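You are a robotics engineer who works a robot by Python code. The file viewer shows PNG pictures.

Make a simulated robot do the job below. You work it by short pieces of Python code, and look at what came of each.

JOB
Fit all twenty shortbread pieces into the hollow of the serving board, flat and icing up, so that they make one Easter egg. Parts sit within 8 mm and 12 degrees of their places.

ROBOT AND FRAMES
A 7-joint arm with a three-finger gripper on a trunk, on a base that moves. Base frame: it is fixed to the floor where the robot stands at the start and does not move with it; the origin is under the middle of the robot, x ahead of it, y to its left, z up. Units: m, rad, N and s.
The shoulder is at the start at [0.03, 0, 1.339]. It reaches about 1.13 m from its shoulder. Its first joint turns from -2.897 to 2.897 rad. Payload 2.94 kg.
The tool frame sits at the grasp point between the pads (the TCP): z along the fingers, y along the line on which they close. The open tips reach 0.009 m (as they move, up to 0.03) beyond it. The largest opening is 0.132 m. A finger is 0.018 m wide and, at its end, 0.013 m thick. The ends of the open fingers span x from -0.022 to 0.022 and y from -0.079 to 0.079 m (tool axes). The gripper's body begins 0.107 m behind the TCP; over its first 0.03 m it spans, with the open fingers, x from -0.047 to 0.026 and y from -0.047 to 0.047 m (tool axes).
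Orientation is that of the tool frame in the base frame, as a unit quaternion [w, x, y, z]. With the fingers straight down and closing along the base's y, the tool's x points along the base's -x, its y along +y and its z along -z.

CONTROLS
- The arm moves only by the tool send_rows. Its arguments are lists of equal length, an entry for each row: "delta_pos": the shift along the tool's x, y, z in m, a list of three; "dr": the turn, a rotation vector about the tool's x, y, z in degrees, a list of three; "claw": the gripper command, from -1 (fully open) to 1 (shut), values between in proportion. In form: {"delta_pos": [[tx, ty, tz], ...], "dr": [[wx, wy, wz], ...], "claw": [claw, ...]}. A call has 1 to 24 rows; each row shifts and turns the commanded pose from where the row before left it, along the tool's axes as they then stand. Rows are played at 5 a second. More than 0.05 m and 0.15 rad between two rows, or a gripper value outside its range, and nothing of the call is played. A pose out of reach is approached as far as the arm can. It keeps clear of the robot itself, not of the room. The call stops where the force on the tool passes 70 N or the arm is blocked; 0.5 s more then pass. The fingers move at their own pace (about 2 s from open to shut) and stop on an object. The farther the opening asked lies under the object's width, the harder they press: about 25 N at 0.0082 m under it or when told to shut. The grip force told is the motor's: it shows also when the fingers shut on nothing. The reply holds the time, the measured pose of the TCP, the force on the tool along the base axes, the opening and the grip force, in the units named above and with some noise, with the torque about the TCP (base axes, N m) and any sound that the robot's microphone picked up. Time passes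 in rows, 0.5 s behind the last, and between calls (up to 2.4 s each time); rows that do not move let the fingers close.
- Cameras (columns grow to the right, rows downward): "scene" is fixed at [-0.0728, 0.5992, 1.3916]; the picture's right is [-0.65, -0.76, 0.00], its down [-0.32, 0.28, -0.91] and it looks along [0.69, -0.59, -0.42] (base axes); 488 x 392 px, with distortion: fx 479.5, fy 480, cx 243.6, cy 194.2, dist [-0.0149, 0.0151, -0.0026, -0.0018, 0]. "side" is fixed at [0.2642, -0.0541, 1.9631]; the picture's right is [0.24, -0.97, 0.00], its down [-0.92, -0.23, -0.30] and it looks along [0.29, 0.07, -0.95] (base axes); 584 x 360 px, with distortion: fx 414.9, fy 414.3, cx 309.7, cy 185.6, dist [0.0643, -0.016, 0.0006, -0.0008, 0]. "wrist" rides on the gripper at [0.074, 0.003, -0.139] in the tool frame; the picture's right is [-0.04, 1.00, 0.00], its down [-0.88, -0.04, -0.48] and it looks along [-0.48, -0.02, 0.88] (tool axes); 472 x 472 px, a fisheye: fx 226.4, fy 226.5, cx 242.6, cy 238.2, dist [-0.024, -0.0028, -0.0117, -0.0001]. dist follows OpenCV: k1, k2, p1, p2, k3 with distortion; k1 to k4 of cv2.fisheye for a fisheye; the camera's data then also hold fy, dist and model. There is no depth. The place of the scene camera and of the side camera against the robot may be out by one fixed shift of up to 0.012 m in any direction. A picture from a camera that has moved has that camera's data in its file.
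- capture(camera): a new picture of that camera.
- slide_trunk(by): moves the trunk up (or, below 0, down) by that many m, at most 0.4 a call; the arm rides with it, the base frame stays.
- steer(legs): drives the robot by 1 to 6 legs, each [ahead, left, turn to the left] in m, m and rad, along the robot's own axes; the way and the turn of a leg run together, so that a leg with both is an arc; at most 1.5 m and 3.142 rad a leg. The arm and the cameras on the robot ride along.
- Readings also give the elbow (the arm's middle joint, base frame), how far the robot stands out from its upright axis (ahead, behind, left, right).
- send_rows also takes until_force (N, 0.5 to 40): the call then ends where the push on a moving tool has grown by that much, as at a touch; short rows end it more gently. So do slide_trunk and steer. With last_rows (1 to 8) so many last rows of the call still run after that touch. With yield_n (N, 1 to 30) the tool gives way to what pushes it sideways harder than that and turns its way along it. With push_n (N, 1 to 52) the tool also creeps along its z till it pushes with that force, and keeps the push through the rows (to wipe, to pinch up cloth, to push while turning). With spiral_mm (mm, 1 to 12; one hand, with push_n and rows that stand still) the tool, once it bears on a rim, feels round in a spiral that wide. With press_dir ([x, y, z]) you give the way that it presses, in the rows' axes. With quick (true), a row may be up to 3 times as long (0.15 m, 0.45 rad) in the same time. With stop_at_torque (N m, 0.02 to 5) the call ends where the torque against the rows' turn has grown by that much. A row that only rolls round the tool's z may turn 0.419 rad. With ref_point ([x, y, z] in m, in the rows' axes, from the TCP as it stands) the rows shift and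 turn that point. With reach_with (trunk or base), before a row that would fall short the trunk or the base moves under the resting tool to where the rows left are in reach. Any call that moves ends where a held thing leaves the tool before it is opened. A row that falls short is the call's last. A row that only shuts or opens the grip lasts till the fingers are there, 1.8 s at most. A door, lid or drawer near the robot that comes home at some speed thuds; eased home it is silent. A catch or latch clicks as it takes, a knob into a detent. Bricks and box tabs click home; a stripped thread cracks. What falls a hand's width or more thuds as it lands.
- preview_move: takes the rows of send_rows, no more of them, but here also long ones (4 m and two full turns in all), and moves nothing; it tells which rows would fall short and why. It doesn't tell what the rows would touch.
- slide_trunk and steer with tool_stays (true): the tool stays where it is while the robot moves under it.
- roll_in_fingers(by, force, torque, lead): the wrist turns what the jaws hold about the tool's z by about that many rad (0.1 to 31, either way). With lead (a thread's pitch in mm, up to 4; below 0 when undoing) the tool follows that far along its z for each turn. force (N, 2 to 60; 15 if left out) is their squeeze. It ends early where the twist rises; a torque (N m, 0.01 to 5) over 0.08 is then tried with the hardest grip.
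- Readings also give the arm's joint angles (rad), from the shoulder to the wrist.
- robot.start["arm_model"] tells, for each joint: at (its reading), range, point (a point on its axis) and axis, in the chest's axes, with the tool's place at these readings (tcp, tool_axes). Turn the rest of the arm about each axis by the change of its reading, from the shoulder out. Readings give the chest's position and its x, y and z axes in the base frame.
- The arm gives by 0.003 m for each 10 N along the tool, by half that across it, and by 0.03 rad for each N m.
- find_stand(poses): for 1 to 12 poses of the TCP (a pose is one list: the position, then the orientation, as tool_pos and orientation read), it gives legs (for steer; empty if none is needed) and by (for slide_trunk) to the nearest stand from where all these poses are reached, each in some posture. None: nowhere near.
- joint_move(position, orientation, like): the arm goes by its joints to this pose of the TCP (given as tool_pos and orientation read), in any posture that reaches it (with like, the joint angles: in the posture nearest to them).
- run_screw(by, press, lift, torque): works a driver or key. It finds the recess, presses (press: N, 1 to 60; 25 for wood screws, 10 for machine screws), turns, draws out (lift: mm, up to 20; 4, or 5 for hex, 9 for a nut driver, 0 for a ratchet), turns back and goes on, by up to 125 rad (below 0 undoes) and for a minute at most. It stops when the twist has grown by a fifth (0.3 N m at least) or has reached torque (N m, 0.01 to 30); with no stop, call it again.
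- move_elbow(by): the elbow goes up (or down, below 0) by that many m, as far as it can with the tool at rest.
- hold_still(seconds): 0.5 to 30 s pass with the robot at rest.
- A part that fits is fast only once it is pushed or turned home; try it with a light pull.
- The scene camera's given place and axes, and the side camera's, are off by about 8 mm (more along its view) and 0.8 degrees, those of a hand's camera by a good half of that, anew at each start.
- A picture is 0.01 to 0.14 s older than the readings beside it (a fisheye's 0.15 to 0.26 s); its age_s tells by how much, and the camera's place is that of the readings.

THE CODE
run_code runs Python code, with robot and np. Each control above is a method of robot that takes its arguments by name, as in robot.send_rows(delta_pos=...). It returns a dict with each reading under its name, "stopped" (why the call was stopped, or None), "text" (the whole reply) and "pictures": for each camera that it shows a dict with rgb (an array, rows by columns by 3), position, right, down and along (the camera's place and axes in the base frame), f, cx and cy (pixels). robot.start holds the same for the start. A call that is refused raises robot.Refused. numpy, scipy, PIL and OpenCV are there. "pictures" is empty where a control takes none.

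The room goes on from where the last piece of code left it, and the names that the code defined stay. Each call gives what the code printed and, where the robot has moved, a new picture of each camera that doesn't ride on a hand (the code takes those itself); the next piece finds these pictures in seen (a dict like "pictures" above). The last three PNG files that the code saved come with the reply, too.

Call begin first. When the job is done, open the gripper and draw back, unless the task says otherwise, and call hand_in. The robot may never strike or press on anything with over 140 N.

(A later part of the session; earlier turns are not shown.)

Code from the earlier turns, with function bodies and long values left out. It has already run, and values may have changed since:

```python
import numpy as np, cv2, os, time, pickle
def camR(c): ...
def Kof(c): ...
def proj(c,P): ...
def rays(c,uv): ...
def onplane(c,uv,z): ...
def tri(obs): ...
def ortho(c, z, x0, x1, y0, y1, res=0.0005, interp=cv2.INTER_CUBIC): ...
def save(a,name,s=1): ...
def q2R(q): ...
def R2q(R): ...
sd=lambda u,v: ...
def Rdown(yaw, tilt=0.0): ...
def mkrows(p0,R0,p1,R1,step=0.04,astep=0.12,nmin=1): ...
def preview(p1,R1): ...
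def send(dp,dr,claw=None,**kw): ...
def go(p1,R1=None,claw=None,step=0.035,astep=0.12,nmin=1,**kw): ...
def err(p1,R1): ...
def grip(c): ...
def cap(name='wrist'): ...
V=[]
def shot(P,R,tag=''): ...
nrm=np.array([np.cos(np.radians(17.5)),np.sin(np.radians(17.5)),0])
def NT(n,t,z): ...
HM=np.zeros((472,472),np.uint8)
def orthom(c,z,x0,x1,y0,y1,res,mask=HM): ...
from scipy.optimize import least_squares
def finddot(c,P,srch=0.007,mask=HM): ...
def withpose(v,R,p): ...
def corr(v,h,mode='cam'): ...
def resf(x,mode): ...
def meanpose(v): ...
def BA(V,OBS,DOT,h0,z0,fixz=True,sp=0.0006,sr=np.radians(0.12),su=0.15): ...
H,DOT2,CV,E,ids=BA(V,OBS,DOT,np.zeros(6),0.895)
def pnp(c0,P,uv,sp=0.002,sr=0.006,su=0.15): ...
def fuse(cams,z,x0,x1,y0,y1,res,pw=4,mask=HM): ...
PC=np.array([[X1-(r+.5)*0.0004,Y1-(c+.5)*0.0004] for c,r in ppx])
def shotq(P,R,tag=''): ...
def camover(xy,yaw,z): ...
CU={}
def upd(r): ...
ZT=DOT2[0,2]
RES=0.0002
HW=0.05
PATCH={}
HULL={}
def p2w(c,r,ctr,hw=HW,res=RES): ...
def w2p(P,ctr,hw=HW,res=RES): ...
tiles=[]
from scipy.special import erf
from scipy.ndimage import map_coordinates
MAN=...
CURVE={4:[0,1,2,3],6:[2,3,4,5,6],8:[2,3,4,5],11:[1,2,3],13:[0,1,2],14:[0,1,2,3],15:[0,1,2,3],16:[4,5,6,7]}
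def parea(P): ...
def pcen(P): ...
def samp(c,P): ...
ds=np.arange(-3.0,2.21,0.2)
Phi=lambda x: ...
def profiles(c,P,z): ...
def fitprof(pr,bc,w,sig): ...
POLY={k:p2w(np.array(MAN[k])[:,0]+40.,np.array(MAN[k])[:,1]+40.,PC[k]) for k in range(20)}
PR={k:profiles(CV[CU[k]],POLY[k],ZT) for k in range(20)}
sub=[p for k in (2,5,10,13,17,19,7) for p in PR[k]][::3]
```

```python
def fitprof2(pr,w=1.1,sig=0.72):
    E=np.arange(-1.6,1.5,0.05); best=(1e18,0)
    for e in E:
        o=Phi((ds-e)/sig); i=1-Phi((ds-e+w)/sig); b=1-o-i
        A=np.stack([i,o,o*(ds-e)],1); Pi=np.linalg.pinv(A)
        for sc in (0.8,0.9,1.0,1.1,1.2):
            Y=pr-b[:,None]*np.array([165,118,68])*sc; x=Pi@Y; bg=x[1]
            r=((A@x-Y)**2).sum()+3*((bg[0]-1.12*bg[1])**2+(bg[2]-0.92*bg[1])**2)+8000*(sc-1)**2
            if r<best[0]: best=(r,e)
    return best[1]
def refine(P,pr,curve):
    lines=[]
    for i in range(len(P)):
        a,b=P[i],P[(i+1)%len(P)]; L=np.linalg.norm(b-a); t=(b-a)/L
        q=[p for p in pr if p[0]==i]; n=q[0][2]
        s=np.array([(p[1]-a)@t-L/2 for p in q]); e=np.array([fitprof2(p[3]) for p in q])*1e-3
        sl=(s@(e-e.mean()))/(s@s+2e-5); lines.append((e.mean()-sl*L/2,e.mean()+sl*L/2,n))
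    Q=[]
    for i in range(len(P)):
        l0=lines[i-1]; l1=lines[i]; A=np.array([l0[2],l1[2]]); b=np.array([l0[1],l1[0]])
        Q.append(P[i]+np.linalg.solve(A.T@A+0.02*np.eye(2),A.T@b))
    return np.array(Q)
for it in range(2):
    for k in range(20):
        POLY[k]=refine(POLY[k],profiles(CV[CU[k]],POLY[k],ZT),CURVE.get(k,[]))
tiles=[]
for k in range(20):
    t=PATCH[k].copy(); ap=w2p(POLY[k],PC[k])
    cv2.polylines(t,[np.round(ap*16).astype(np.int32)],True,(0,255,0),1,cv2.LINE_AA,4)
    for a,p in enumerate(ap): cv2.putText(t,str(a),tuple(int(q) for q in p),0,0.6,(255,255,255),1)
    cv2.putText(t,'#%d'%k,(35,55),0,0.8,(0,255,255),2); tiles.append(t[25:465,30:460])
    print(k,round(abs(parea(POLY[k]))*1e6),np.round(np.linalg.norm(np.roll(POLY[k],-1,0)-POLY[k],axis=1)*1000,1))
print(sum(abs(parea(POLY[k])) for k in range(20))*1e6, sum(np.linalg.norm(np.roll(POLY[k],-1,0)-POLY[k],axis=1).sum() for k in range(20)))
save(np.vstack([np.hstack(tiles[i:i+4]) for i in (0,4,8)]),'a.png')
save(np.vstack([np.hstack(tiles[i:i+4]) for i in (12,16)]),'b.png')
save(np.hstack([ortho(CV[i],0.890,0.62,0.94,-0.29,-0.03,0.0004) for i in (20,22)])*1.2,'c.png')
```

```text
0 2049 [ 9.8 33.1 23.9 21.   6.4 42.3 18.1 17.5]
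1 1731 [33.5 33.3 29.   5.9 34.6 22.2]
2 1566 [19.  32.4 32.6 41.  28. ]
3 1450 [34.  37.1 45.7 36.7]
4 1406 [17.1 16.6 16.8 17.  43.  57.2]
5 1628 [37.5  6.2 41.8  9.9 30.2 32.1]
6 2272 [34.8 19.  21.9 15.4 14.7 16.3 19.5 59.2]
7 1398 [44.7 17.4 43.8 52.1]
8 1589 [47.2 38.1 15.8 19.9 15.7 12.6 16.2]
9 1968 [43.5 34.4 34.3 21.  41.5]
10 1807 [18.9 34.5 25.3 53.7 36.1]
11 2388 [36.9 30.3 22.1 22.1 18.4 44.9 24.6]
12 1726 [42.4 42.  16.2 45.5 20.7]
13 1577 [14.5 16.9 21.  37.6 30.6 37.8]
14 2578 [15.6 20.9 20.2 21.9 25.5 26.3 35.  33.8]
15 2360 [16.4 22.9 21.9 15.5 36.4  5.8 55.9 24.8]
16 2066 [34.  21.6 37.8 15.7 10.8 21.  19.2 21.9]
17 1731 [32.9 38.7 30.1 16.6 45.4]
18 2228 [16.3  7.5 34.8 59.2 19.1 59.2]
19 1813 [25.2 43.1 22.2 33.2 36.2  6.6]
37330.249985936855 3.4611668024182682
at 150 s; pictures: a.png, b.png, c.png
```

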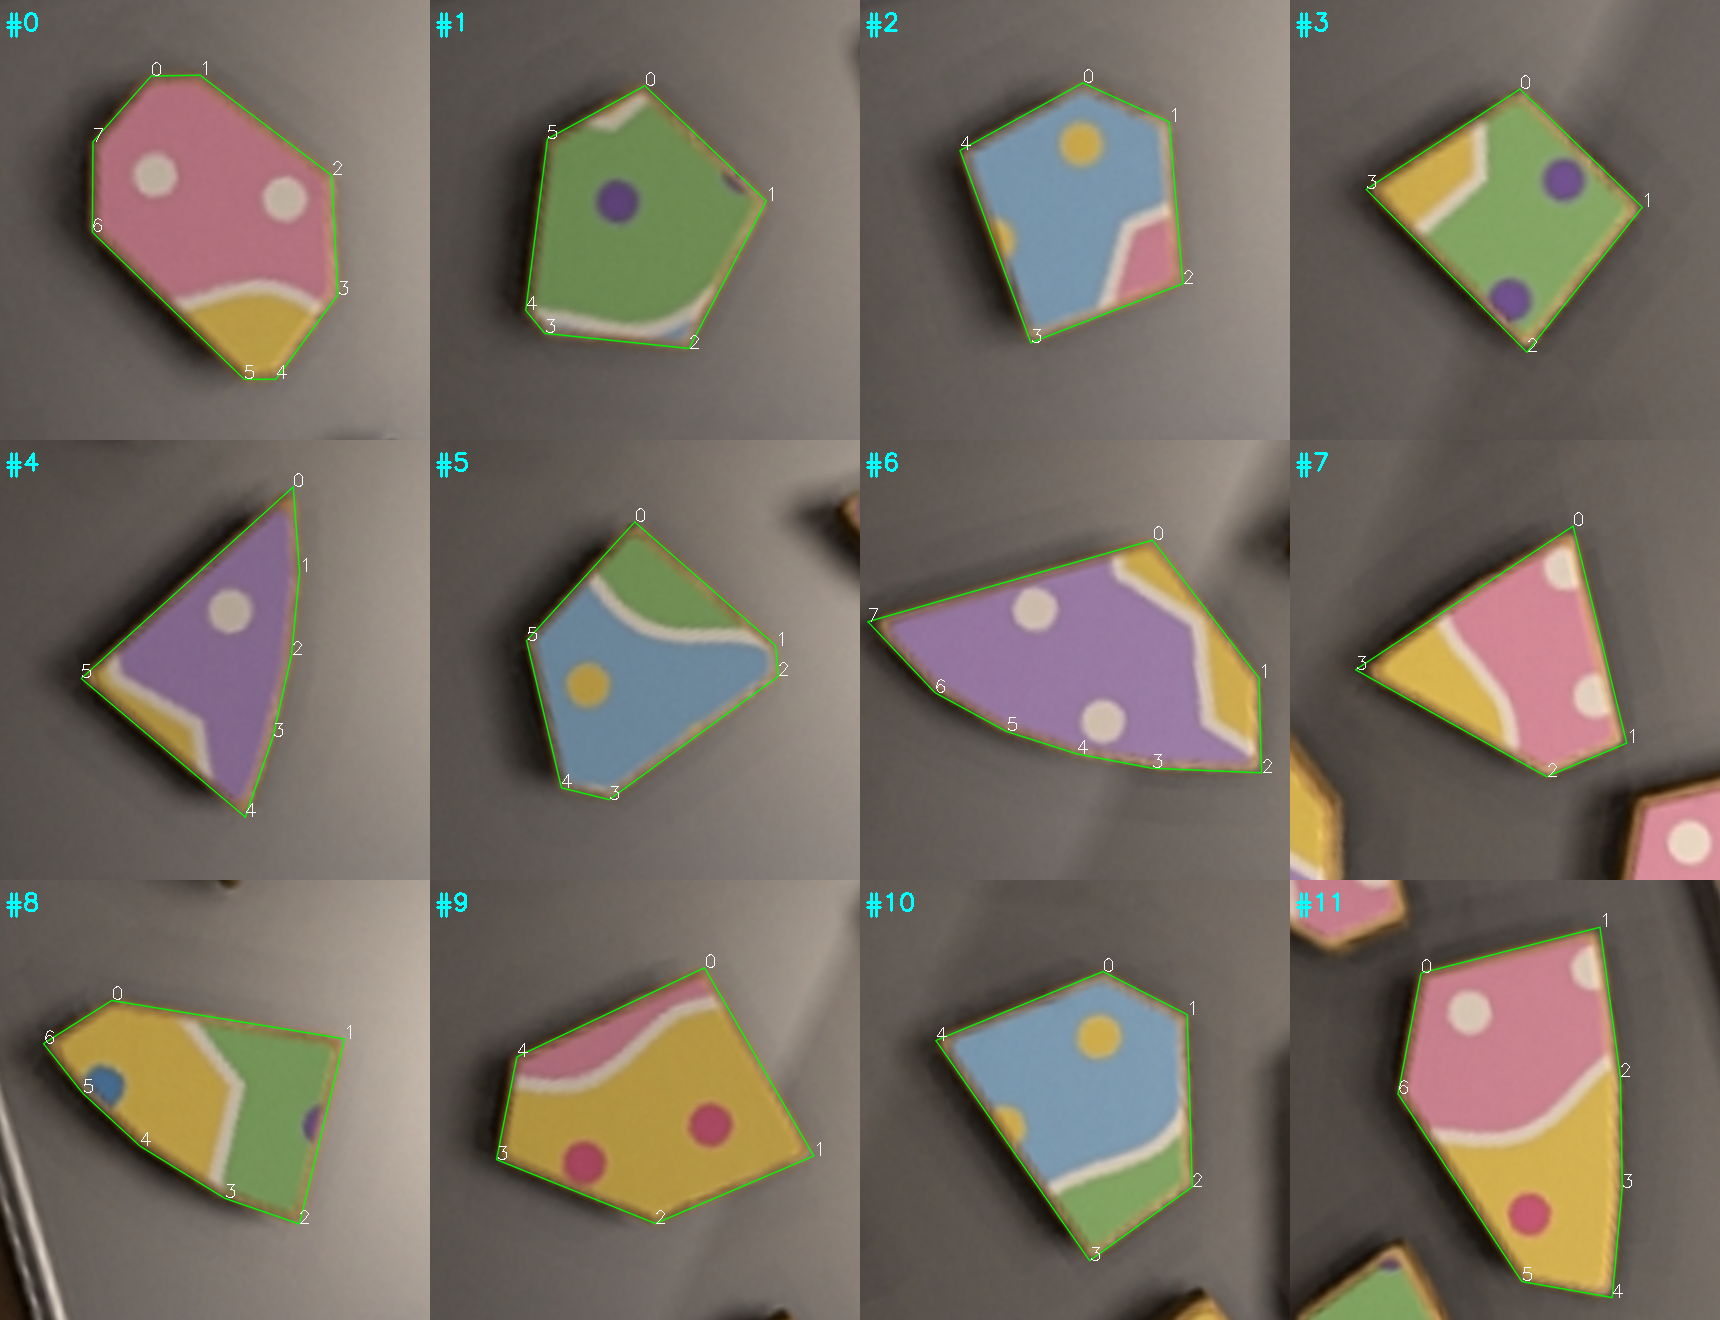

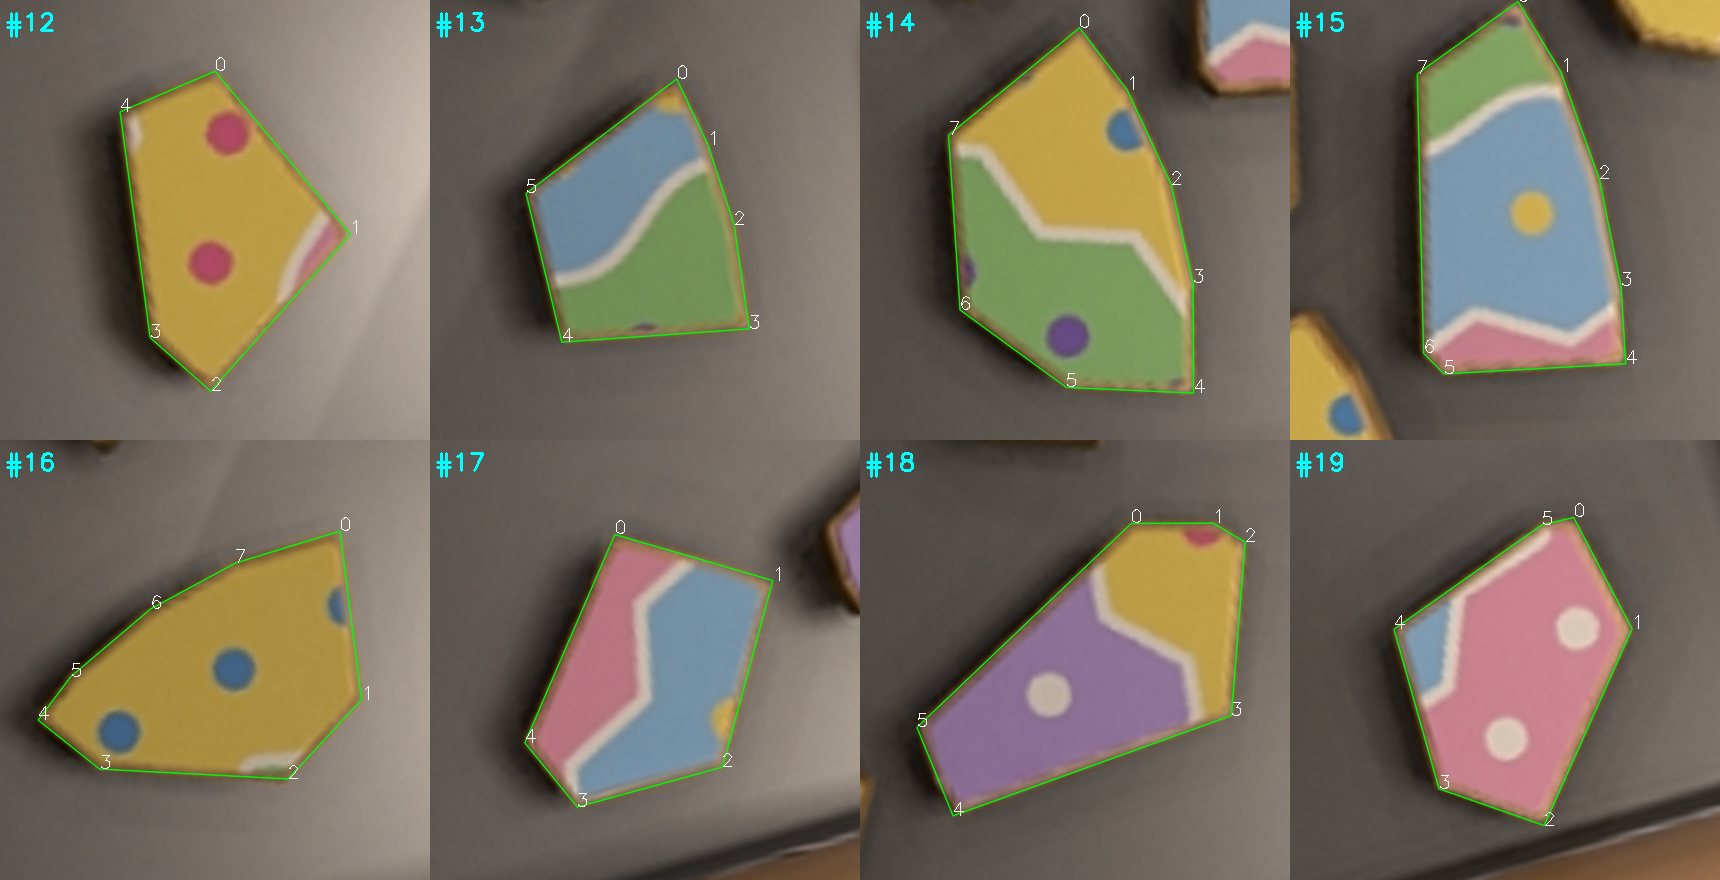

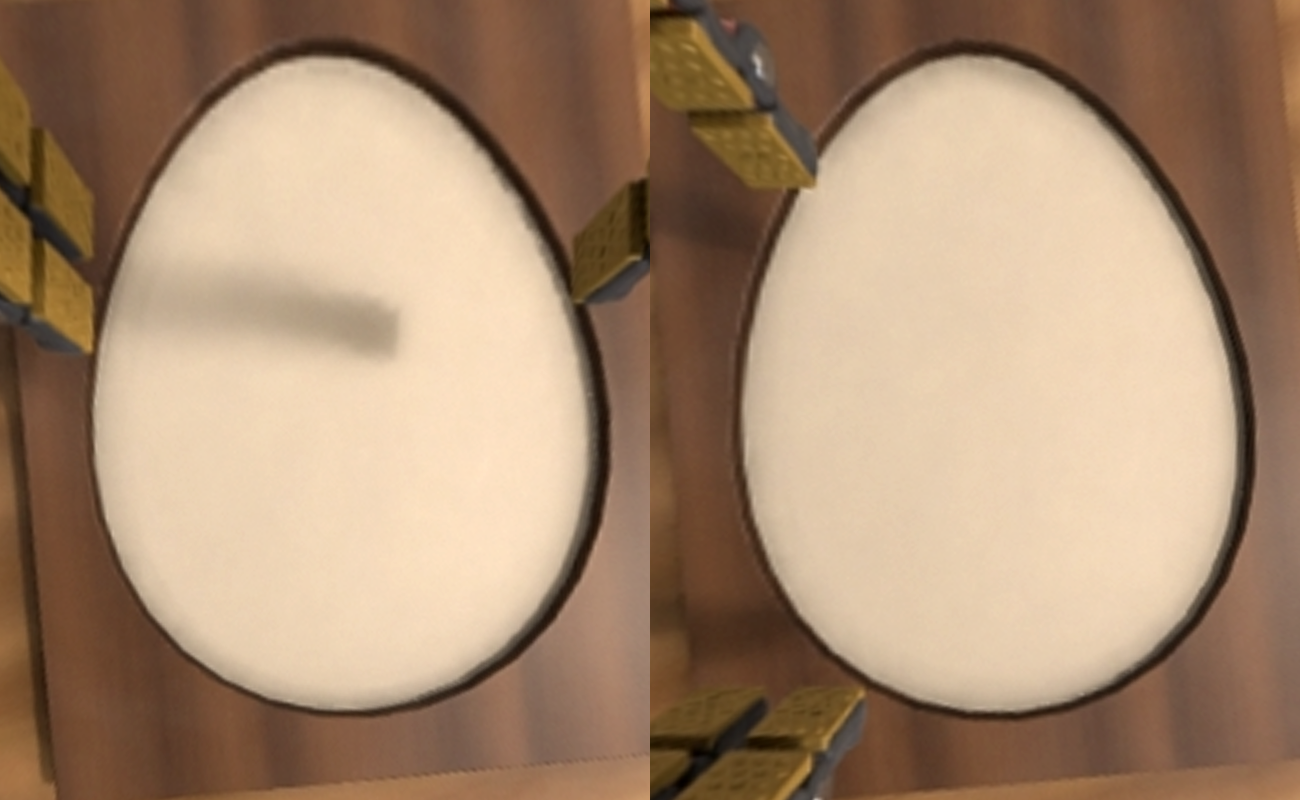

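```python
CEN={k:pcen(POLY[k]) for k in range(20)}
LOC={k:POLY[k]-CEN[k] for k in range(20)}
PAL=np.array([[190,115,130],[195,160,70],[115,155,90],[120,148,172],[150,115,165],[205,190,175]],float)
def edgecol(k,i,n=24):
    P=POLY[k]; a,b=P[i],P[(i+1)%len(P)]; t=(b-a)/np.linalg.norm(b-a); nn=np.sign(parea(P))*np.array([t[1],-t[0]])
    L=np.linalg.norm(b-a); m=min(0.004,L*0.35)
    Q=a+np.linspace(m,L-m,n)[:,None]*t-0.0025*nn
    s=samp(CV[CU[k]],np.c_[Q,np.full(n,ZT)]); return s/s.sum(1,keepdims=True)
ED=[(k,i,np.linalg.norm(POLY[k][(i+1)%len(POLY[k])]-POLY[k][i])*1000,edgecol(k,i)) for k in range(20) for i in range(len(POLY[k])) if i not in CURVE.get(k,[])]
for k,i,L,c in ED:
    sc=sorted([(abs(L-L2)/1.5+np.linalg.norm(c-c2[::-1],axis=1).mean()/0.025,k2,i2,L2) for k2,i2,L2,c2 in ED if k2!=k])[:3]
    print(k,i,round(L,1),' | ',' ; '.join('%d.%d L%.1f s%.1f'%(b,c_,d,a) for a,b,c_,d in sc))
```

```text
0 0 9.8  |  19.5 L6.6 s2.6 ; 15.5 L5.8 s3.3 ; 7.1 L17.4 s5.5
0 1 33.1  |  15.4 L36.4 s2.5 ; 11.0 L36.9 s2.8 ; 19.3 L33.2 s3.5
0 2 23.9  |  11.6 L24.6 s0.7 ; 19.2 L22.2 s1.4 ; 19.0 L25.2 s1.5
0 3 21.0  |  9.3 L21.0 s0.4 ; 16.1 L21.6 s1.0 ; 12.4 L20.7 s1.6
0 4 6.4  |  18.1 L7.5 s1.9 ; 19.5 L6.6 s5.8 ; 1.3 L5.9 s6.3
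0 5 42.3  |  12.1 L42.0 s1.8 ; 19.1 L43.1 s3.2 ; 9.4 L41.5 s3.2
0 6 18.1  |  7.1 L17.4 s1.1 ; 17.3 L16.6 s2.5 ; 19.2 L22.2 s3.2
0 7 17.5  |  7.1 L17.4 s0.6 ; 17.3 L16.6 s2.1 ; 19.2 L22.2 s3.5
1 0 33.5  |  3.0 L34.0 s2.0 ; 14.6 L35.0 s2.1 ; 3.1 L37.1 s3.5
1 1 33.3  |  14.6 L35.0 s2.3 ; 3.0 L34.0 s2.6 ; 3.1 L37.1 s4.0
1 2 29.0  |  17.2 L30.1 s4.3 ; 2.4 L28.0 s4.3 ; 13.4 L30.6 s4.4
1 3 5.9  |  15.5 L5.8 s3.7 ; 5.1 L6.2 s4.2 ; 19.5 L6.6 s4.3
1 4 34.6  |  3.0 L34.0 s1.8 ; 14.6 L35.0 s2.0 ; 13.3 L37.6 s2.7
1 5 22.2  |  10.2 L25.3 s4.2 ; 14.4 L25.5 s4.2 ; 15.7 L24.8 s4.3
2 0 19.0  |  10.0 L18.9 s0.4 ; 18.4 L19.1 s3.4 ; 5.3 L9.9 s6.4
2 1 32.4  |  17.0 L32.9 s1.0 ; 19.3 L33.2 s1.8 ; 0.1 L33.1 s3.9
2 2 32.6  |  10.1 L34.5 s3.5 ; 5.5 L32.1 s3.6 ; 0.1 L33.1 s3.9
2 3 41.0  |  5.2 L41.8 s2.2 ; 10.4 L36.1 s5.2 ; 13.5 L37.8 s5.2
2 4 28.0  |  17.2 L30.1 s1.5 ; 5.4 L30.2 s1.9 ; 13.4 L30.6 s4.2
3 0 34.0  |  1.4 L34.6 s1.8 ; 1.0 L33.5 s2.0 ; 1.1 L33.3 s2.6
3 1 37.1  |  5.0 L37.5 s1.4 ; 13.3 L37.6 s1.5 ; 1.4 L34.6 s3.0
3 2 45.7  |  8.0 L47.2 s3.4 ; 11.5 L44.9 s4.1 ; 12.3 L45.5 s4.6
3 3 36.7  |  16.2 L37.8 s2.4 ; 18.2 L34.8 s3.1 ; 9.1 L34.4 s3.4
4 4 43.0  |  11.5 L44.9 s2.8 ; 0.5 L42.3 s3.6 ; 12.0 L42.4 s3.6
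4 5 57.2  |  6.7 L59.2 s2.2 ; 18.3 L59.2 s2.6 ; 18.5 L59.2 s2.8
5 0 37.5  |  13.3 L37.6 s1.4 ; 3.1 L37.1 s1.4 ; 8.1 L38.1 s3.0
5 1 6.2  |  1.3 L5.9 s4.2 ; 15.5 L5.8 s6.7 ; 19.5 L6.6 s7.2
5 2 41.8  |  2.3 L41.0 s2.2 ; 13.5 L37.8 s4.2 ; 10.4 L36.1 s4.2
5 3 9.9  |  1.3 L5.9 s6.2 ; 10.0 L18.9 s6.3 ; 2.0 L19.0 s6.4
5 4 30.2  |  17.2 L30.1 s0.5 ; 2.4 L28.0 s1.9 ; 13.4 L30.6 s2.9
5 5 32.1  |  13.4 L30.6 s1.7 ; 17.0 L32.9 s3.4 ; 2.2 L32.6 s3.6
6 0 34.8  |  18.2 L34.8 s1.4 ; 9.1 L34.4 s1.7 ; 14.7 L33.8 s1.9
6 1 19.0  |  0.3 L21.0 s2.1 ; 11.4 L18.4 s2.2 ; 12.4 L20.7 s3.3
6 7 59.2  |  18.3 L59.2 s0.7 ; 4.5 L57.2 s2.2 ; 18.5 L59.2 s2.4
7 0 44.7  |  17.4 L45.4 s2.3 ; 19.1 L43.1 s2.6 ; 9.4 L41.5 s4.1
7 1 17.4  |  0.7 L17.5 s0.6 ; 0.6 L18.1 s1.1 ; 17.3 L16.6 s2.0
7 2 43.8  |  11.5 L44.9 s1.4 ; 12.3 L45.5 s2.3 ; 9.0 L43.5 s2.5
7 3 52.1  |  17.4 L45.4 s7.2 ; 10.3 L53.7 s8.0 ; 3.2 L45.7 s8.2
8 0 47.2  |  3.2 L45.7 s3.4 ; 12.3 L45.5 s5.6 ; 7.2 L43.8 s6.1
8 1 38.1  |  13.3 L37.6 s1.7 ; 5.0 L37.5 s3.0 ; 3.1 L37.1 s3.0
8 6 16.2  |  12.2 L16.2 s0.3 ; 16.3 L15.7 s0.5 ; 18.0 L16.3 s1.6
9 0 43.5  |  12.3 L45.5 s1.8 ; 12.0 L42.4 s2.0 ; 11.5 L44.9 s2.3
9 1 34.4  |  18.2 L34.8 s0.4 ; 14.7 L33.8 s0.8 ; 6.0 L34.8 s1.7
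9 2 34.3  |  14.7 L33.8 s1.8 ; 18.2 L34.8 s1.9 ; 6.0 L34.8 s2.0
9 3 21.0  |  0.3 L21.0 s0.4 ; 12.4 L20.7 s1.5 ; 16.1 L21.6 s2.6
9 4 41.5  |  19.1 L43.1 s1.6 ; 17.4 L45.4 s2.7 ; 0.5 L42.3 s3.2
10 0 18.9  |  2.0 L19.0 s0.4 ; 18.4 L19.1 s3.3 ; 5.3 L9.9 s6.3
10 1 34.5  |  17.0 L32.9 s3.5 ; 2.2 L32.6 s3.5 ; 13.4 L30.6 s3.5
10 2 25.3  |  14.4 L25.5 s0.6 ; 15.7 L24.8 s0.9 ; 14.5 L26.3 s0.9
10 3 53.7  |  15.6 L55.9 s3.6 ; 4.5 L57.2 s7.5 ; 7.3 L52.1 s8.0
10 4 36.1  |  13.5 L37.8 s2.5 ; 19.4 L36.2 s3.4 ; 17.1 L38.7 s4.1
11 0 36.9  |  15.4 L36.4 s0.6 ; 0.1 L33.1 s2.8 ; 9.4 L41.5 s3.3
11 4 18.4  |  12.2 L16.2 s1.7 ; 8.6 L16.2 s1.9 ; 12.4 L20.7 s2.0
11 5 44.9  |  7.2 L43.8 s1.4 ; 9.0 L43.5 s2.3 ; 4.4 L43.0 s2.8
11 6 24.6  |  0.2 L23.9 s0.7 ; 19.0 L25.2 s1.2 ; 19.2 L22.2 s1.9
12 0 42.4  |  9.0 L43.5 s2.0 ; 7.2 L43.8 s2.9 ; 4.4 L43.0 s3.6
12 1 42.0  |  0.5 L42.3 s1.8 ; 11.5 L44.9 s3.2 ; 9.4 L41.5 s4.5
12 2 16.2  |  8.6 L16.2 s0.3 ; 16.3 L15.7 s0.5 ; 18.0 L16.3 s1.5
12 3 45.5  |  9.0 L43.5 s1.8 ; 7.2 L43.8 s2.3 ; 11.5 L44.9 s2.9
12 4 20.7  |  9.3 L21.0 s1.5 ; 16.1 L21.6 s1.5 ; 0.3 L21.0 s1.6
13 3 37.6  |  5.0 L37.5 s1.4 ; 3.1 L37.1 s1.5 ; 8.1 L38.1 s1.7
13 4 30.6  |  5.5 L32.1 s1.7 ; 17.2 L30.1 s2.8 ; 5.4 L30.2 s2.9
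13 5 37.8  |  10.4 L36.1 s2.5 ; 17.1 L38.7 s3.7 ; 5.2 L41.8 s4.2
14 4 25.5  |  10.2 L25.3 s0.6 ; 15.7 L24.8 s0.8 ; 1.5 L22.2 s4.2
14 5 26.3  |  10.2 L25.3 s0.9 ; 15.7 L24.8 s1.4 ; 1.5 L22.2 s5.0
14 6 35.0  |  1.4 L34.6 s2.0 ; 1.0 L33.5 s2.1 ; 1.1 L33.3 s2.3
14 7 33.8  |  9.1 L34.4 s0.8 ; 18.2 L34.8 s1.1 ; 9.2 L34.3 s1.8
15 4 36.4  |  11.0 L36.9 s0.6 ; 0.1 L33.1 s2.5 ; 9.4 L41.5 s3.8
15 5 5.8  |  19.5 L6.6 s1.1 ; 0.0 L9.8 s3.3 ; 1.3 L5.9 s3.7
15 6 55.9  |  10.3 L53.7 s3.6 ; 4.5 L57.2 s4.8 ; 18.3 L59.2 s6.1
15 7 24.8  |  14.4 L25.5 s0.8 ; 10.2 L25.3 s0.9 ; 14.5 L26.3 s1.4
16 0 34.0  |  6.0 L34.8 s2.8 ; 14.7 L33.8 s3.0 ; 9.2 L34.3 s3.3
16 1 21.6  |  0.3 L21.0 s1.0 ; 12.4 L20.7 s1.5 ; 9.3 L21.0 s2.6
16 2 37.8  |  3.3 L36.7 s2.4 ; 18.2 L34.8 s3.5 ; 9.1 L34.4 s3.7
16 3 15.7  |  8.6 L16.2 s0.5 ; 12.2 L16.2 s0.5 ; 18.0 L16.3 s1.9
17 0 32.9  |  2.1 L32.4 s1.0 ; 5.5 L32.1 s3.4 ; 10.1 L34.5 s3.5
17 1 38.7  |  13.5 L37.8 s3.7 ; 10.4 L36.1 s4.1 ; 5.2 L41.8 s4.6
17 2 30.1  |  5.4 L30.2 s0.5 ; 2.4 L28.0 s1.5 ; 13.4 L30.6 s2.8
17 3 16.6  |  7.1 L17.4 s2.0 ; 0.7 L17.5 s2.1 ; 0.6 L18.1 s2.5
17 4 45.4  |  19.1 L43.1 s2.0 ; 7.0 L44.7 s2.3 ; 9.4 L41.5 s2.7
18 0 16.3  |  12.2 L16.2 s1.5 ; 8.6 L16.2 s1.6 ; 16.3 L15.7 s1.9
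18 1 7.5  |  0.4 L6.4 s1.9 ; 19.5 L6.6 s5.3 ; 15.5 L5.8 s6.3
18 2 34.8  |  9.1 L34.4 s0.4 ; 14.7 L33.8 s1.1 ; 6.0 L34.8 s1.4
18 3 59.2  |  6.7 L59.2 s0.7 ; 4.5 L57.2 s2.6 ; 15.6 L55.9 s6.1
18 4 19.1  |  10.0 L18.9 s3.3 ; 2.0 L19.0 s3.4 ; 0.6 L18.1 s4.7
18 5 59.2  |  6.7 L59.2 s2.4 ; 4.5 L57.2 s2.8 ; 15.6 L55.9 s7.3
19 0 25.2  |  11.6 L24.6 s1.2 ; 0.2 L23.9 s1.5 ; 0.6 L18.1 s5.6
19 1 43.1  |  9.4 L41.5 s1.6 ; 17.4 L45.4 s2.0 ; 7.0 L44.7 s2.6
19 2 22.2  |  0.2 L23.9 s1.4 ; 11.6 L24.6 s1.9 ; 0.6 L18.1 s3.2
19 3 33.2  |  2.1 L32.4 s1.8 ; 0.1 L33.1 s3.5 ; 10.1 L34.5 s4.0
19 4 36.2  |  10.4 L36.1 s3.4 ; 15.4 L36.4 s4.1 ; 2.2 L32.6 s4.4
19 5 6.6  |  15.5 L5.8 s1.1 ; 0.0 L9.8 s2.6 ; 1.3 L5.9 s4.3
at 150 s; pictures: none, as the robot has not moved
```

```python
EC0=np.array([0.772,-0.160])
def eggpts(co,th,ctr=EC0):
    r=co[0]+sum(co[2*j-1]*np.cos(j*th)+co[2*j]*np.sin(j*th) for j in range(1,(len(co)+1)//2))
    return ctr+np.stack([r*np.cos(th),r*np.sin(th)],-1)
def fbasis(th,n): return np.stack([np.ones_like(th)]+[f(j*th) for j in range(1,n+1) for f in (np.cos,np.sin)],1)
TH=np.radians(np.arange(0,360,3.0)); rr=np.arange(0.085,0.15,0.0002)
EO=[]
for i in range(19,26):
    c=CV[i]; Q=EC0+rr[None,:,None]*np.stack([np.cos(TH),np.sin(TH)],-1)[:,None,:]
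    Q=np.concatenate([Q,np.full(Q.shape[:2]+(1,),0.890)],-1); S=samp(c,Q); uv=proj(c,Q)
    mk=map_coordinates(HM,[uv[...,1],uv[...,0]],order=0)>0
    for a in range(len(TH)):
        g=S[a,:,1]; j=np.argmax(g<70)
        if j<25 or j>len(rr)-30 or not mk[a,j-20:j+25].all(): continue
        lg=np.gradient(g); j2=j-12+np.argmin(lg[j-12:j+8])
        jm=j+np.argmin(g[j:j+20]); j3=jm+np.argmax(np.gradient(S[a,:,0])[jm:jm+25]) if jm+25<len(rr) else None
        EO.append((i,a,uv[a,j2],g[j2-8],None if j3 is None else uv[a,j3],0 if j3 is None else np.gradient(S[a,:,0])[j3]))
print(len(EO))
def fitegg(obs,z0):
    ids=sorted(set(o[0] for o in obs)); oi=np.array([o[0] for o in obs]); U=np.array([o[1] for o in obs])
    def f(x):
        out=np.zeros(len(obs)); sh=x[14:].reshape(-1,3)
        for a,i in enumerate(ids):
            c=dict(CV[i]); c['position']=c['position']+sh[a]; s=oi==i
            P=onplane(c,U[s],x[0])[:,:2]-EC0; th=np.arctan2(P[:,1],P[:,0]); out[s]=np.hypot(*P.T)-fbasis(th,6)@x[1:14]
        return np.r_[out/0.0003,sh.ravel()/0.0004]
    s=least_squares(f,np.r_[z0,0.115,np.zeros(12+3*len(ids))],loss='soft_l1',x_scale=0.001)
    print('z',s.x[0],'rms',np.median(abs(s.fun[:len(obs)]))*0.3,'sd z',np.sqrt(np.linalg.inv(s.jac.T@s.jac)[0,0])); return s.x[0],s.x[1:14]
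zf,cof=fitegg([(o[0],o[2]) for o in EO if o[3]>140],0.89)
zr,cor=fitegg([(o[0],o[4]) for o in EO if o[4] is not None and o[5]>3],0.896)
print(np.round(cof*1000,2),np.round(cor*1000,2))
Ef=eggpts(cof,np.radians(np.arange(0,360,1.))); print(parea(Ef)*1e6,pcen(Ef),np.ptp(Ef,axis=0))
tiles=[]
for i in (20,22):
    t=ortho(CV[i],zf,0.62,0.92,-0.28,-0.04,0.0003)
    px=np.stack([(-0.04-Ef[:,1])/0.0003-.5,(0.92-Ef[:,0])/0.0003-.5],1)
    for p in px[::3]: cv2.circle(t,tuple(np.round(p).astype(int).tolist()),1,(0,255,0),-1)
    tiles.append(t)
save(np.hstack(tiles),'c.png')
```

```text
683
z 0.8920185706819342 rms 0.1812043631232926 sd z 0.0009098403367315248
z 0.8975741730613813 rms 0.17777771261632405 sd z 0.0009275414461361146
[111.21   6.8   -6.14  14.95   1.6    5.11   0.27   2.28   0.05   1.15   0.18   0.52   0.08] [113.71   6.97  -8.46  14.15   1.79   5.31   0.14   2.13   0.09   1.21   0.36   0.39   0.18]
39391.13514813725 [ 0.78047134 -0.16523573] [0.25815308 0.19634635]
at 150 s; pictures: c.png
```

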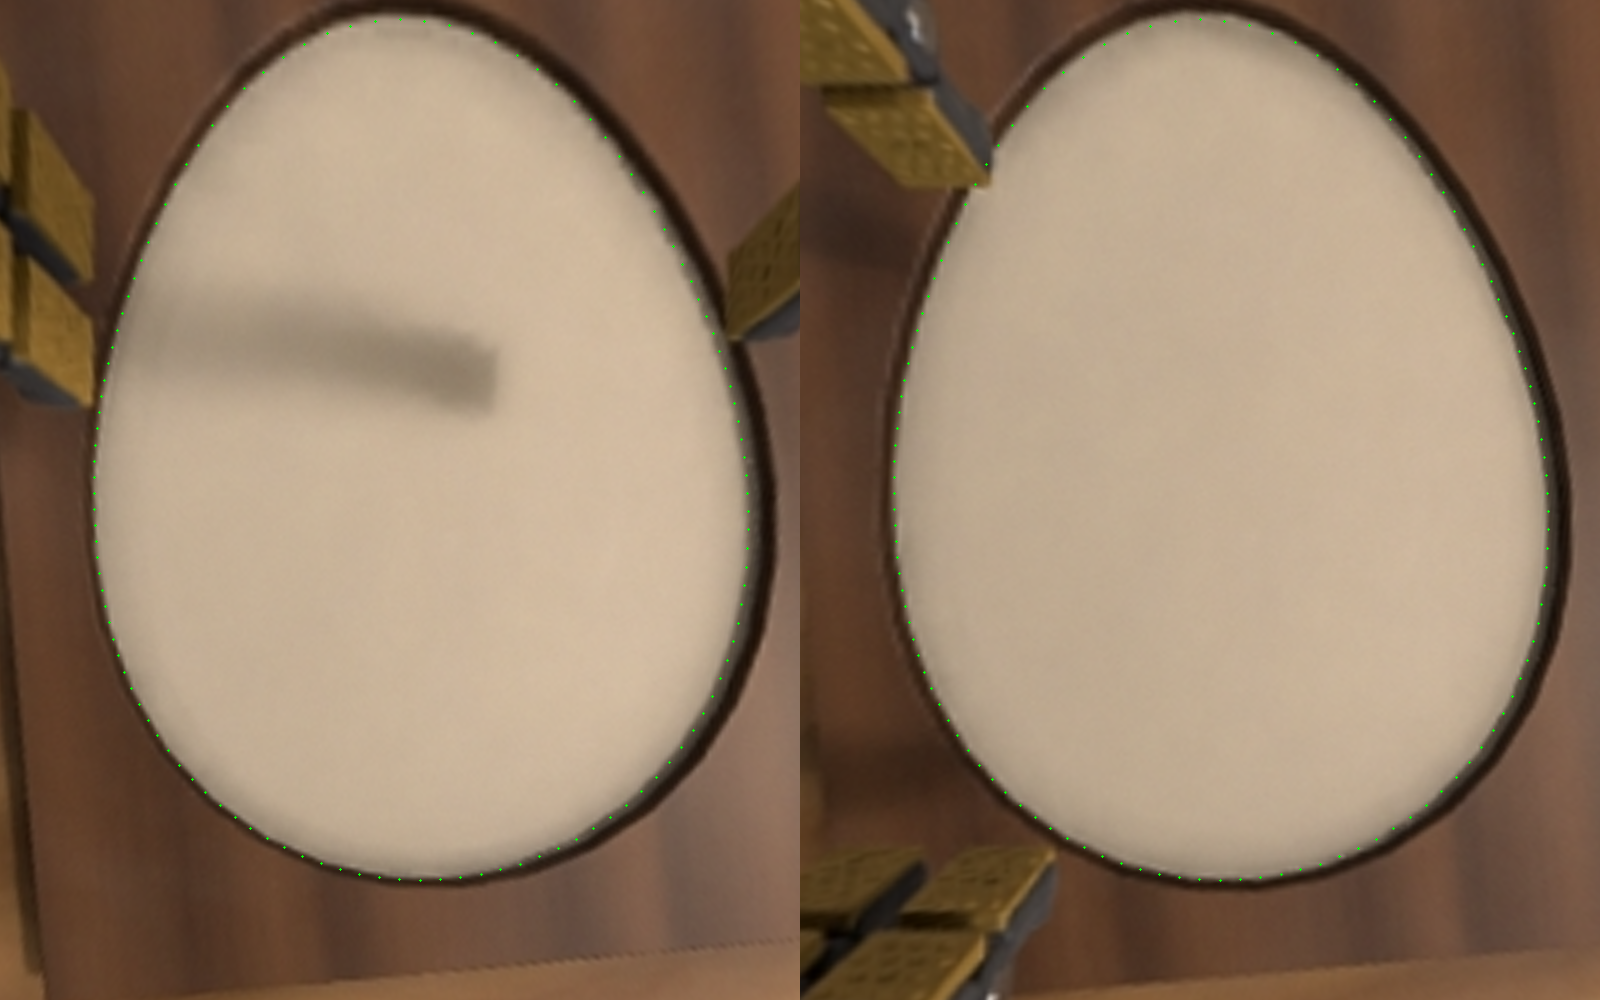

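```python
MATCH=[(16,0,14,7),(16,1,1,5),(16,2,3,3),(16,3,8,6),(8,0,3,2),(3,0,1,4),(1,0,14,6),(8,1,13,3),(3,1,5,0),(13,4,5,5),(5,1,1,3),(14,4,15,7),(14,5,10,2),(1,1,10,1),(1,2,2,4),(10,0,2,0),(2,3,5,2),(10,3,15,6),(10,4,19,4),(2,1,19,3),(2,2,0,1),(5,3,0,0),(5,4,17,2),(13,5,17,1),(17,3,0,7),(17,4,7,0),(7,1,0,6),(7,2,12,0),(0,5,12,1),(15,5,19,5),(15,4,11,0),(11,6,19,0),(19,1,9,4),(19,2,0,2),(0,3,9,3),(11,5,9,0),(9,2,18,2),(0,4,18,1),(12,2,18,0),(9,1,6,0),(6,1,11,4),(6,7,18,3),(18,5,4,5),(4,4,12,3)]
def rot2(a): return np.array([[np.cos(a),-np.sin(a)],[np.sin(a),np.cos(a)]])
def place(k,p): return LOC[k]@rot2(p[2]).T+p[:2]
def edge(P,i): return P[i],P[(i+1)%len(P)]
def enorm(P,i):
    a,b=edge(P,i); t=(b-a)/np.linalg.norm(b-a); return np.sign(parea(P))*np.array([t[1],-t[0]])
G={0:np.zeros(3)}
while len(G)<20:
    for a,i,b,j in MATCH+[(m[2],m[3],m[0],m[1]) for m in MATCH]:
        if a in G and b not in G:
            P=place(a,G[a]); p,q=edge(P,i); u,v=edge(LOC[b],j)
            if np.linalg.norm(p-q)<0.02: continue
            an=np.arctan2(*(p-q)[::-1])-np.arctan2(*(v-u)[::-1])
            G[b]=np.r_[(p+q)/2+0.002*enorm(P,i)-rot2(an)@(u+v)/2,an]
def fgap(x):
    Pp=[place(k,x[3*k:3*k+3]) for k in range(20)]; g=x[60]; out=[]
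    for a,i,b,j in MATCH:
        p,q=edge(Pp[a],i); u,v=edge(Pp[b],j); L=np.linalg.norm(p-q); n=enorm(Pp[a],i)-enorm(Pp[b],j); n/=np.linalg.norm(n); t=np.array([-n[1],n[0]])
        out+=[((v-p)@n-g)*min(1,L/0.02),((u-q)@n-g)*min(1,L/0.02),0.1*((u+v-p-q)@t)]
    return np.r_[np.array(out)*1000,x[:3]*100]
s=least_squares(fgap,np.r_[np.array([G[k] for k in range(20)]).ravel(),0.002])
print('gap',s.x[60]*1000,'rms',np.sqrt(np.mean(s.fun**2)),abs(s.fun).max())
G={k:s.x[3*k:3*k+3].copy() for k in range(20)}
inner=set((m[0],m[1]) for m in MATCH)|set((m[2],m[3]) for m in MATCH)
BV=[(k,v) for k in range(20) for v in range(len(LOC[k])) if (k,v) not in inner or (k,(v-1)%len(LOC[k])) not in inner]
B=np.array([place(k,G[k])[v] for k,v in BV])
def eggdist(P,co):
    E=eggpts(co,np.radians(np.arange(0,360,0.25))); T=np.roll(E,-1,0)-np.roll(E,1,0); N=np.stack([T[:,1],-T[:,0]],1); N/=np.linalg.norm(N,axis=1)[:,None]
    j=np.argmin(((P[:,None]-E[None])**2).sum(-1),1); return ((E[j]-P)*N[j]).sum(1)
res=[]
for a0 in np.radians(np.arange(0,360,45)):
    s=least_squares(lambda x:(eggdist((B-B.mean(0))@rot2(x[2]).T+x[:2],cor)-x[3])*1000,[0.78,-0.165,a0,0.002],x_scale=[.001,.001,.01,.001]); res.append((s.cost,s.x,s.fun))
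res.sort(key=lambda r:r[0]); print([(round(r[0],1),np.round(r[1],4)) for r in res[:8]]); x=res[0][1]; print(np.round(res[0][2],1))
NOM={k:np.r_[rot2(x[2])@(G[k][:2]-B.mean(0))+x[:2],G[k][2]+x[2]] for k in range(20)}
def render(poses,co,res=0.00025,x0=0.635,x1=0.925,y0=-0.28,y1=-0.05,labels=True):
    xs=x1-(np.arange(int(round((x1-x0)/res)))+0.5)*res; ys=y1-(np.arange(int(round((y1-y0)/res)))+0.5)*res
    X,Y=np.meshgrid(xs,ys,indexing='ij'); W=np.stack([X,Y],-1); im=np.full(X.shape+(3,),70,np.uint8)
    tp=lambda P:np.stack([(y1-P[...,1])/res-.5,(x1-P[...,0])/res-.5],-1)
    cv2.fillPoly(im,[np.round(tp(eggpts(co,np.radians(np.arange(360.))))*16).astype(np.int32)],(235,220,200),cv2.LINE_AA,4)
    for k,p in poses.items():
        uv=w2p((W-p[:2])@rot2(p[2])+CEN[k],PC[k]).astype(np.float32); t=cv2.remap(PATCH[k],uv[...,0],uv[...,1],cv2.INTER_LINEAR)
        m=np.zeros(X.shape,np.uint8); cv2.fillPoly(m,[np.round(tp(place(k,p))*16).astype(np.int32)],1,8,4); im[m>0]=t[m>0]
    if labels:
        for k,p in poses.items(): cv2.putText(im,str(k),tuple(int(q) for q in tp(p[:2])+[-14,10]),0,0.9,(0,0,0),2)
    return im,tp
save(render(NOM,cor)[0],'egg.png')
```

```text
gap 1.7852634699360779 rms 0.1670774878624941 0.5650001141743857
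[(np.float64(10.4), array([ 0.7816, -0.1698,  3.3282,  0.0015])), (np.float64(10.4), array([ 0.7816, -0.1698,  3.3282,  0.0015])), (np.float64(10.4), array([ 0.7816, -0.1698,  3.3282,  0.0015])), (np.float64(10.4), array([ 0.7816, -0.1698,  3.3282,  0.0015])), (np.float64(1035.1), array([ 0.7804, -0.1648,  0.1794,  0.001 ])), (np.float64(1035.1), array([ 0.7804, -0.1648,  0.1794,  0.001 ])), (np.float64(1035.1), array([ 0.7804, -0.1648,  0.1794,  0.001 ])), (np.float64(1035.1), array([ 0.7804, -0.1648,  6.4626,  0.001 ]))]
[-0.1  0.8  1.1  1.1  1.   0.1  0.9  1.1  0.4 -1.  -1.9 -0.3 -1.2 -0.1 -0.6 -0.5 -0.3 -0.   0.2 -0.2 -0.3  0.4  0.3  0.4  0.1  0.2  0.3  0.5 -0.6 -0.8 -0.4  0.   0.3  0.3 -0.6 -0.3  0.2  0.9  0.4
  0.5 -0.1  0.1  0.4  0.1 -0.5 -1.7 -0.7]
at 150 s; pictures: egg.png
```

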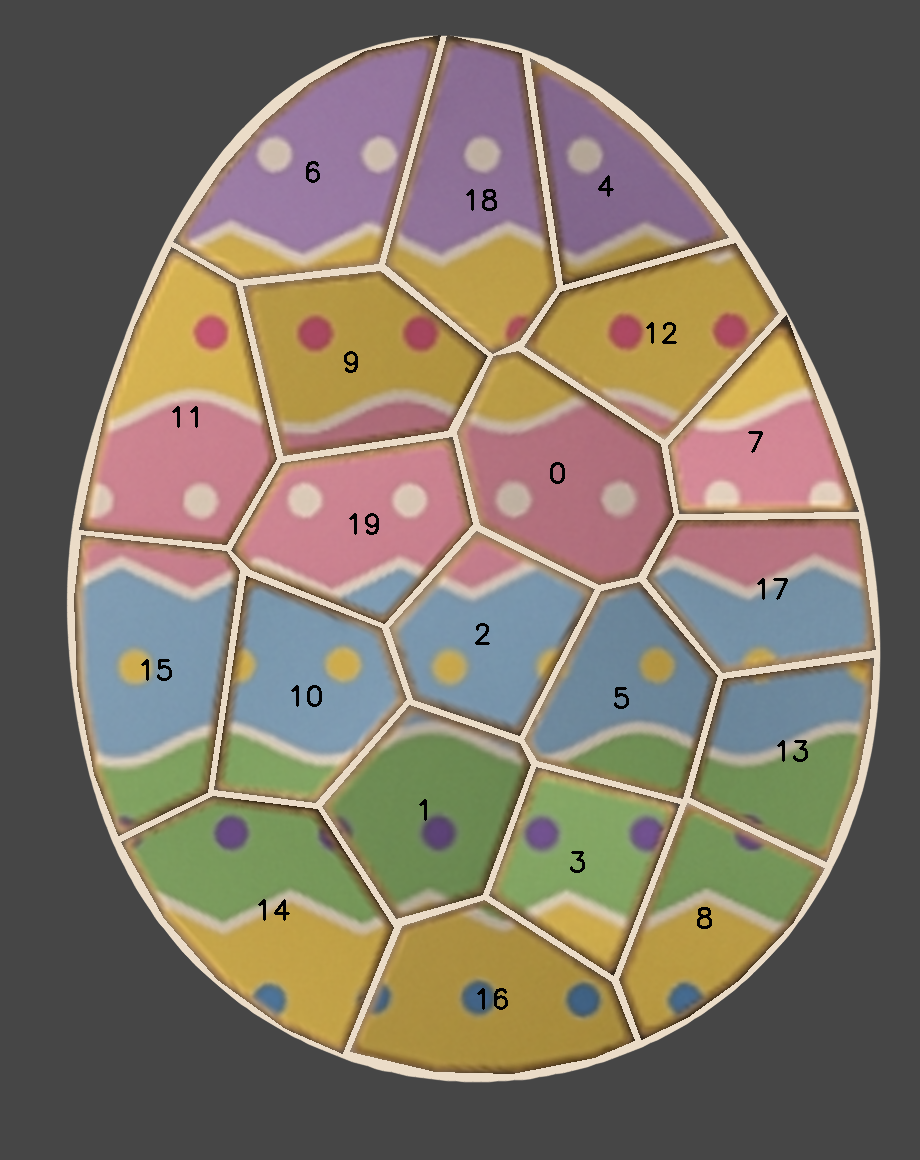

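```python
go([0.70,-0.05,0.99],Rdown(0))
NB0=len(V)
for yaw,cx,cy,z in [(0,0.67,-0.10,0.95),(0,0.67,-0.22,0.95),(-30,0.76,-0.25,0.945),(0,0.78,-0.165,0.94),(30,0.76,-0.08,0.945),(80,0.80,-0.165,0.945),(100,0.74,-0.2,0.95),(130,0.72,-0.14,0.96),(60,0.72,-0.17,1.0),(-60,0.82,-0.16,0.945),(-95,0.76,-0.11,0.95),(-130,0.74,-0.17,0.96),(-60,0.70,-0.06,0.99)]:
    P,R=camover([cx,cy],yaw,z); assert P[:2]@nrm[:2]<0.80,(P,yaw)
    shotq(P,R,'board')
go([0.66,-0.08,1.0],Rdown(0))
pickle.dump(V,open('V.pkl','wb'))
save(np.vstack([np.hstack([v['rgb'] for v in V[i:i+4]]) for i in (NB0,NB0+4,NB0+8)]),'sb.png',1)
av=np.mean([v['rgb'] for v in V if v['gw']>0.13],0)
save(np.hstack([av[190:310,100:180],av[190:310,305:385]])*2,'f.png',9)
```

```text
at 189 s; pictures: scene, side, sb.png, f.png
```

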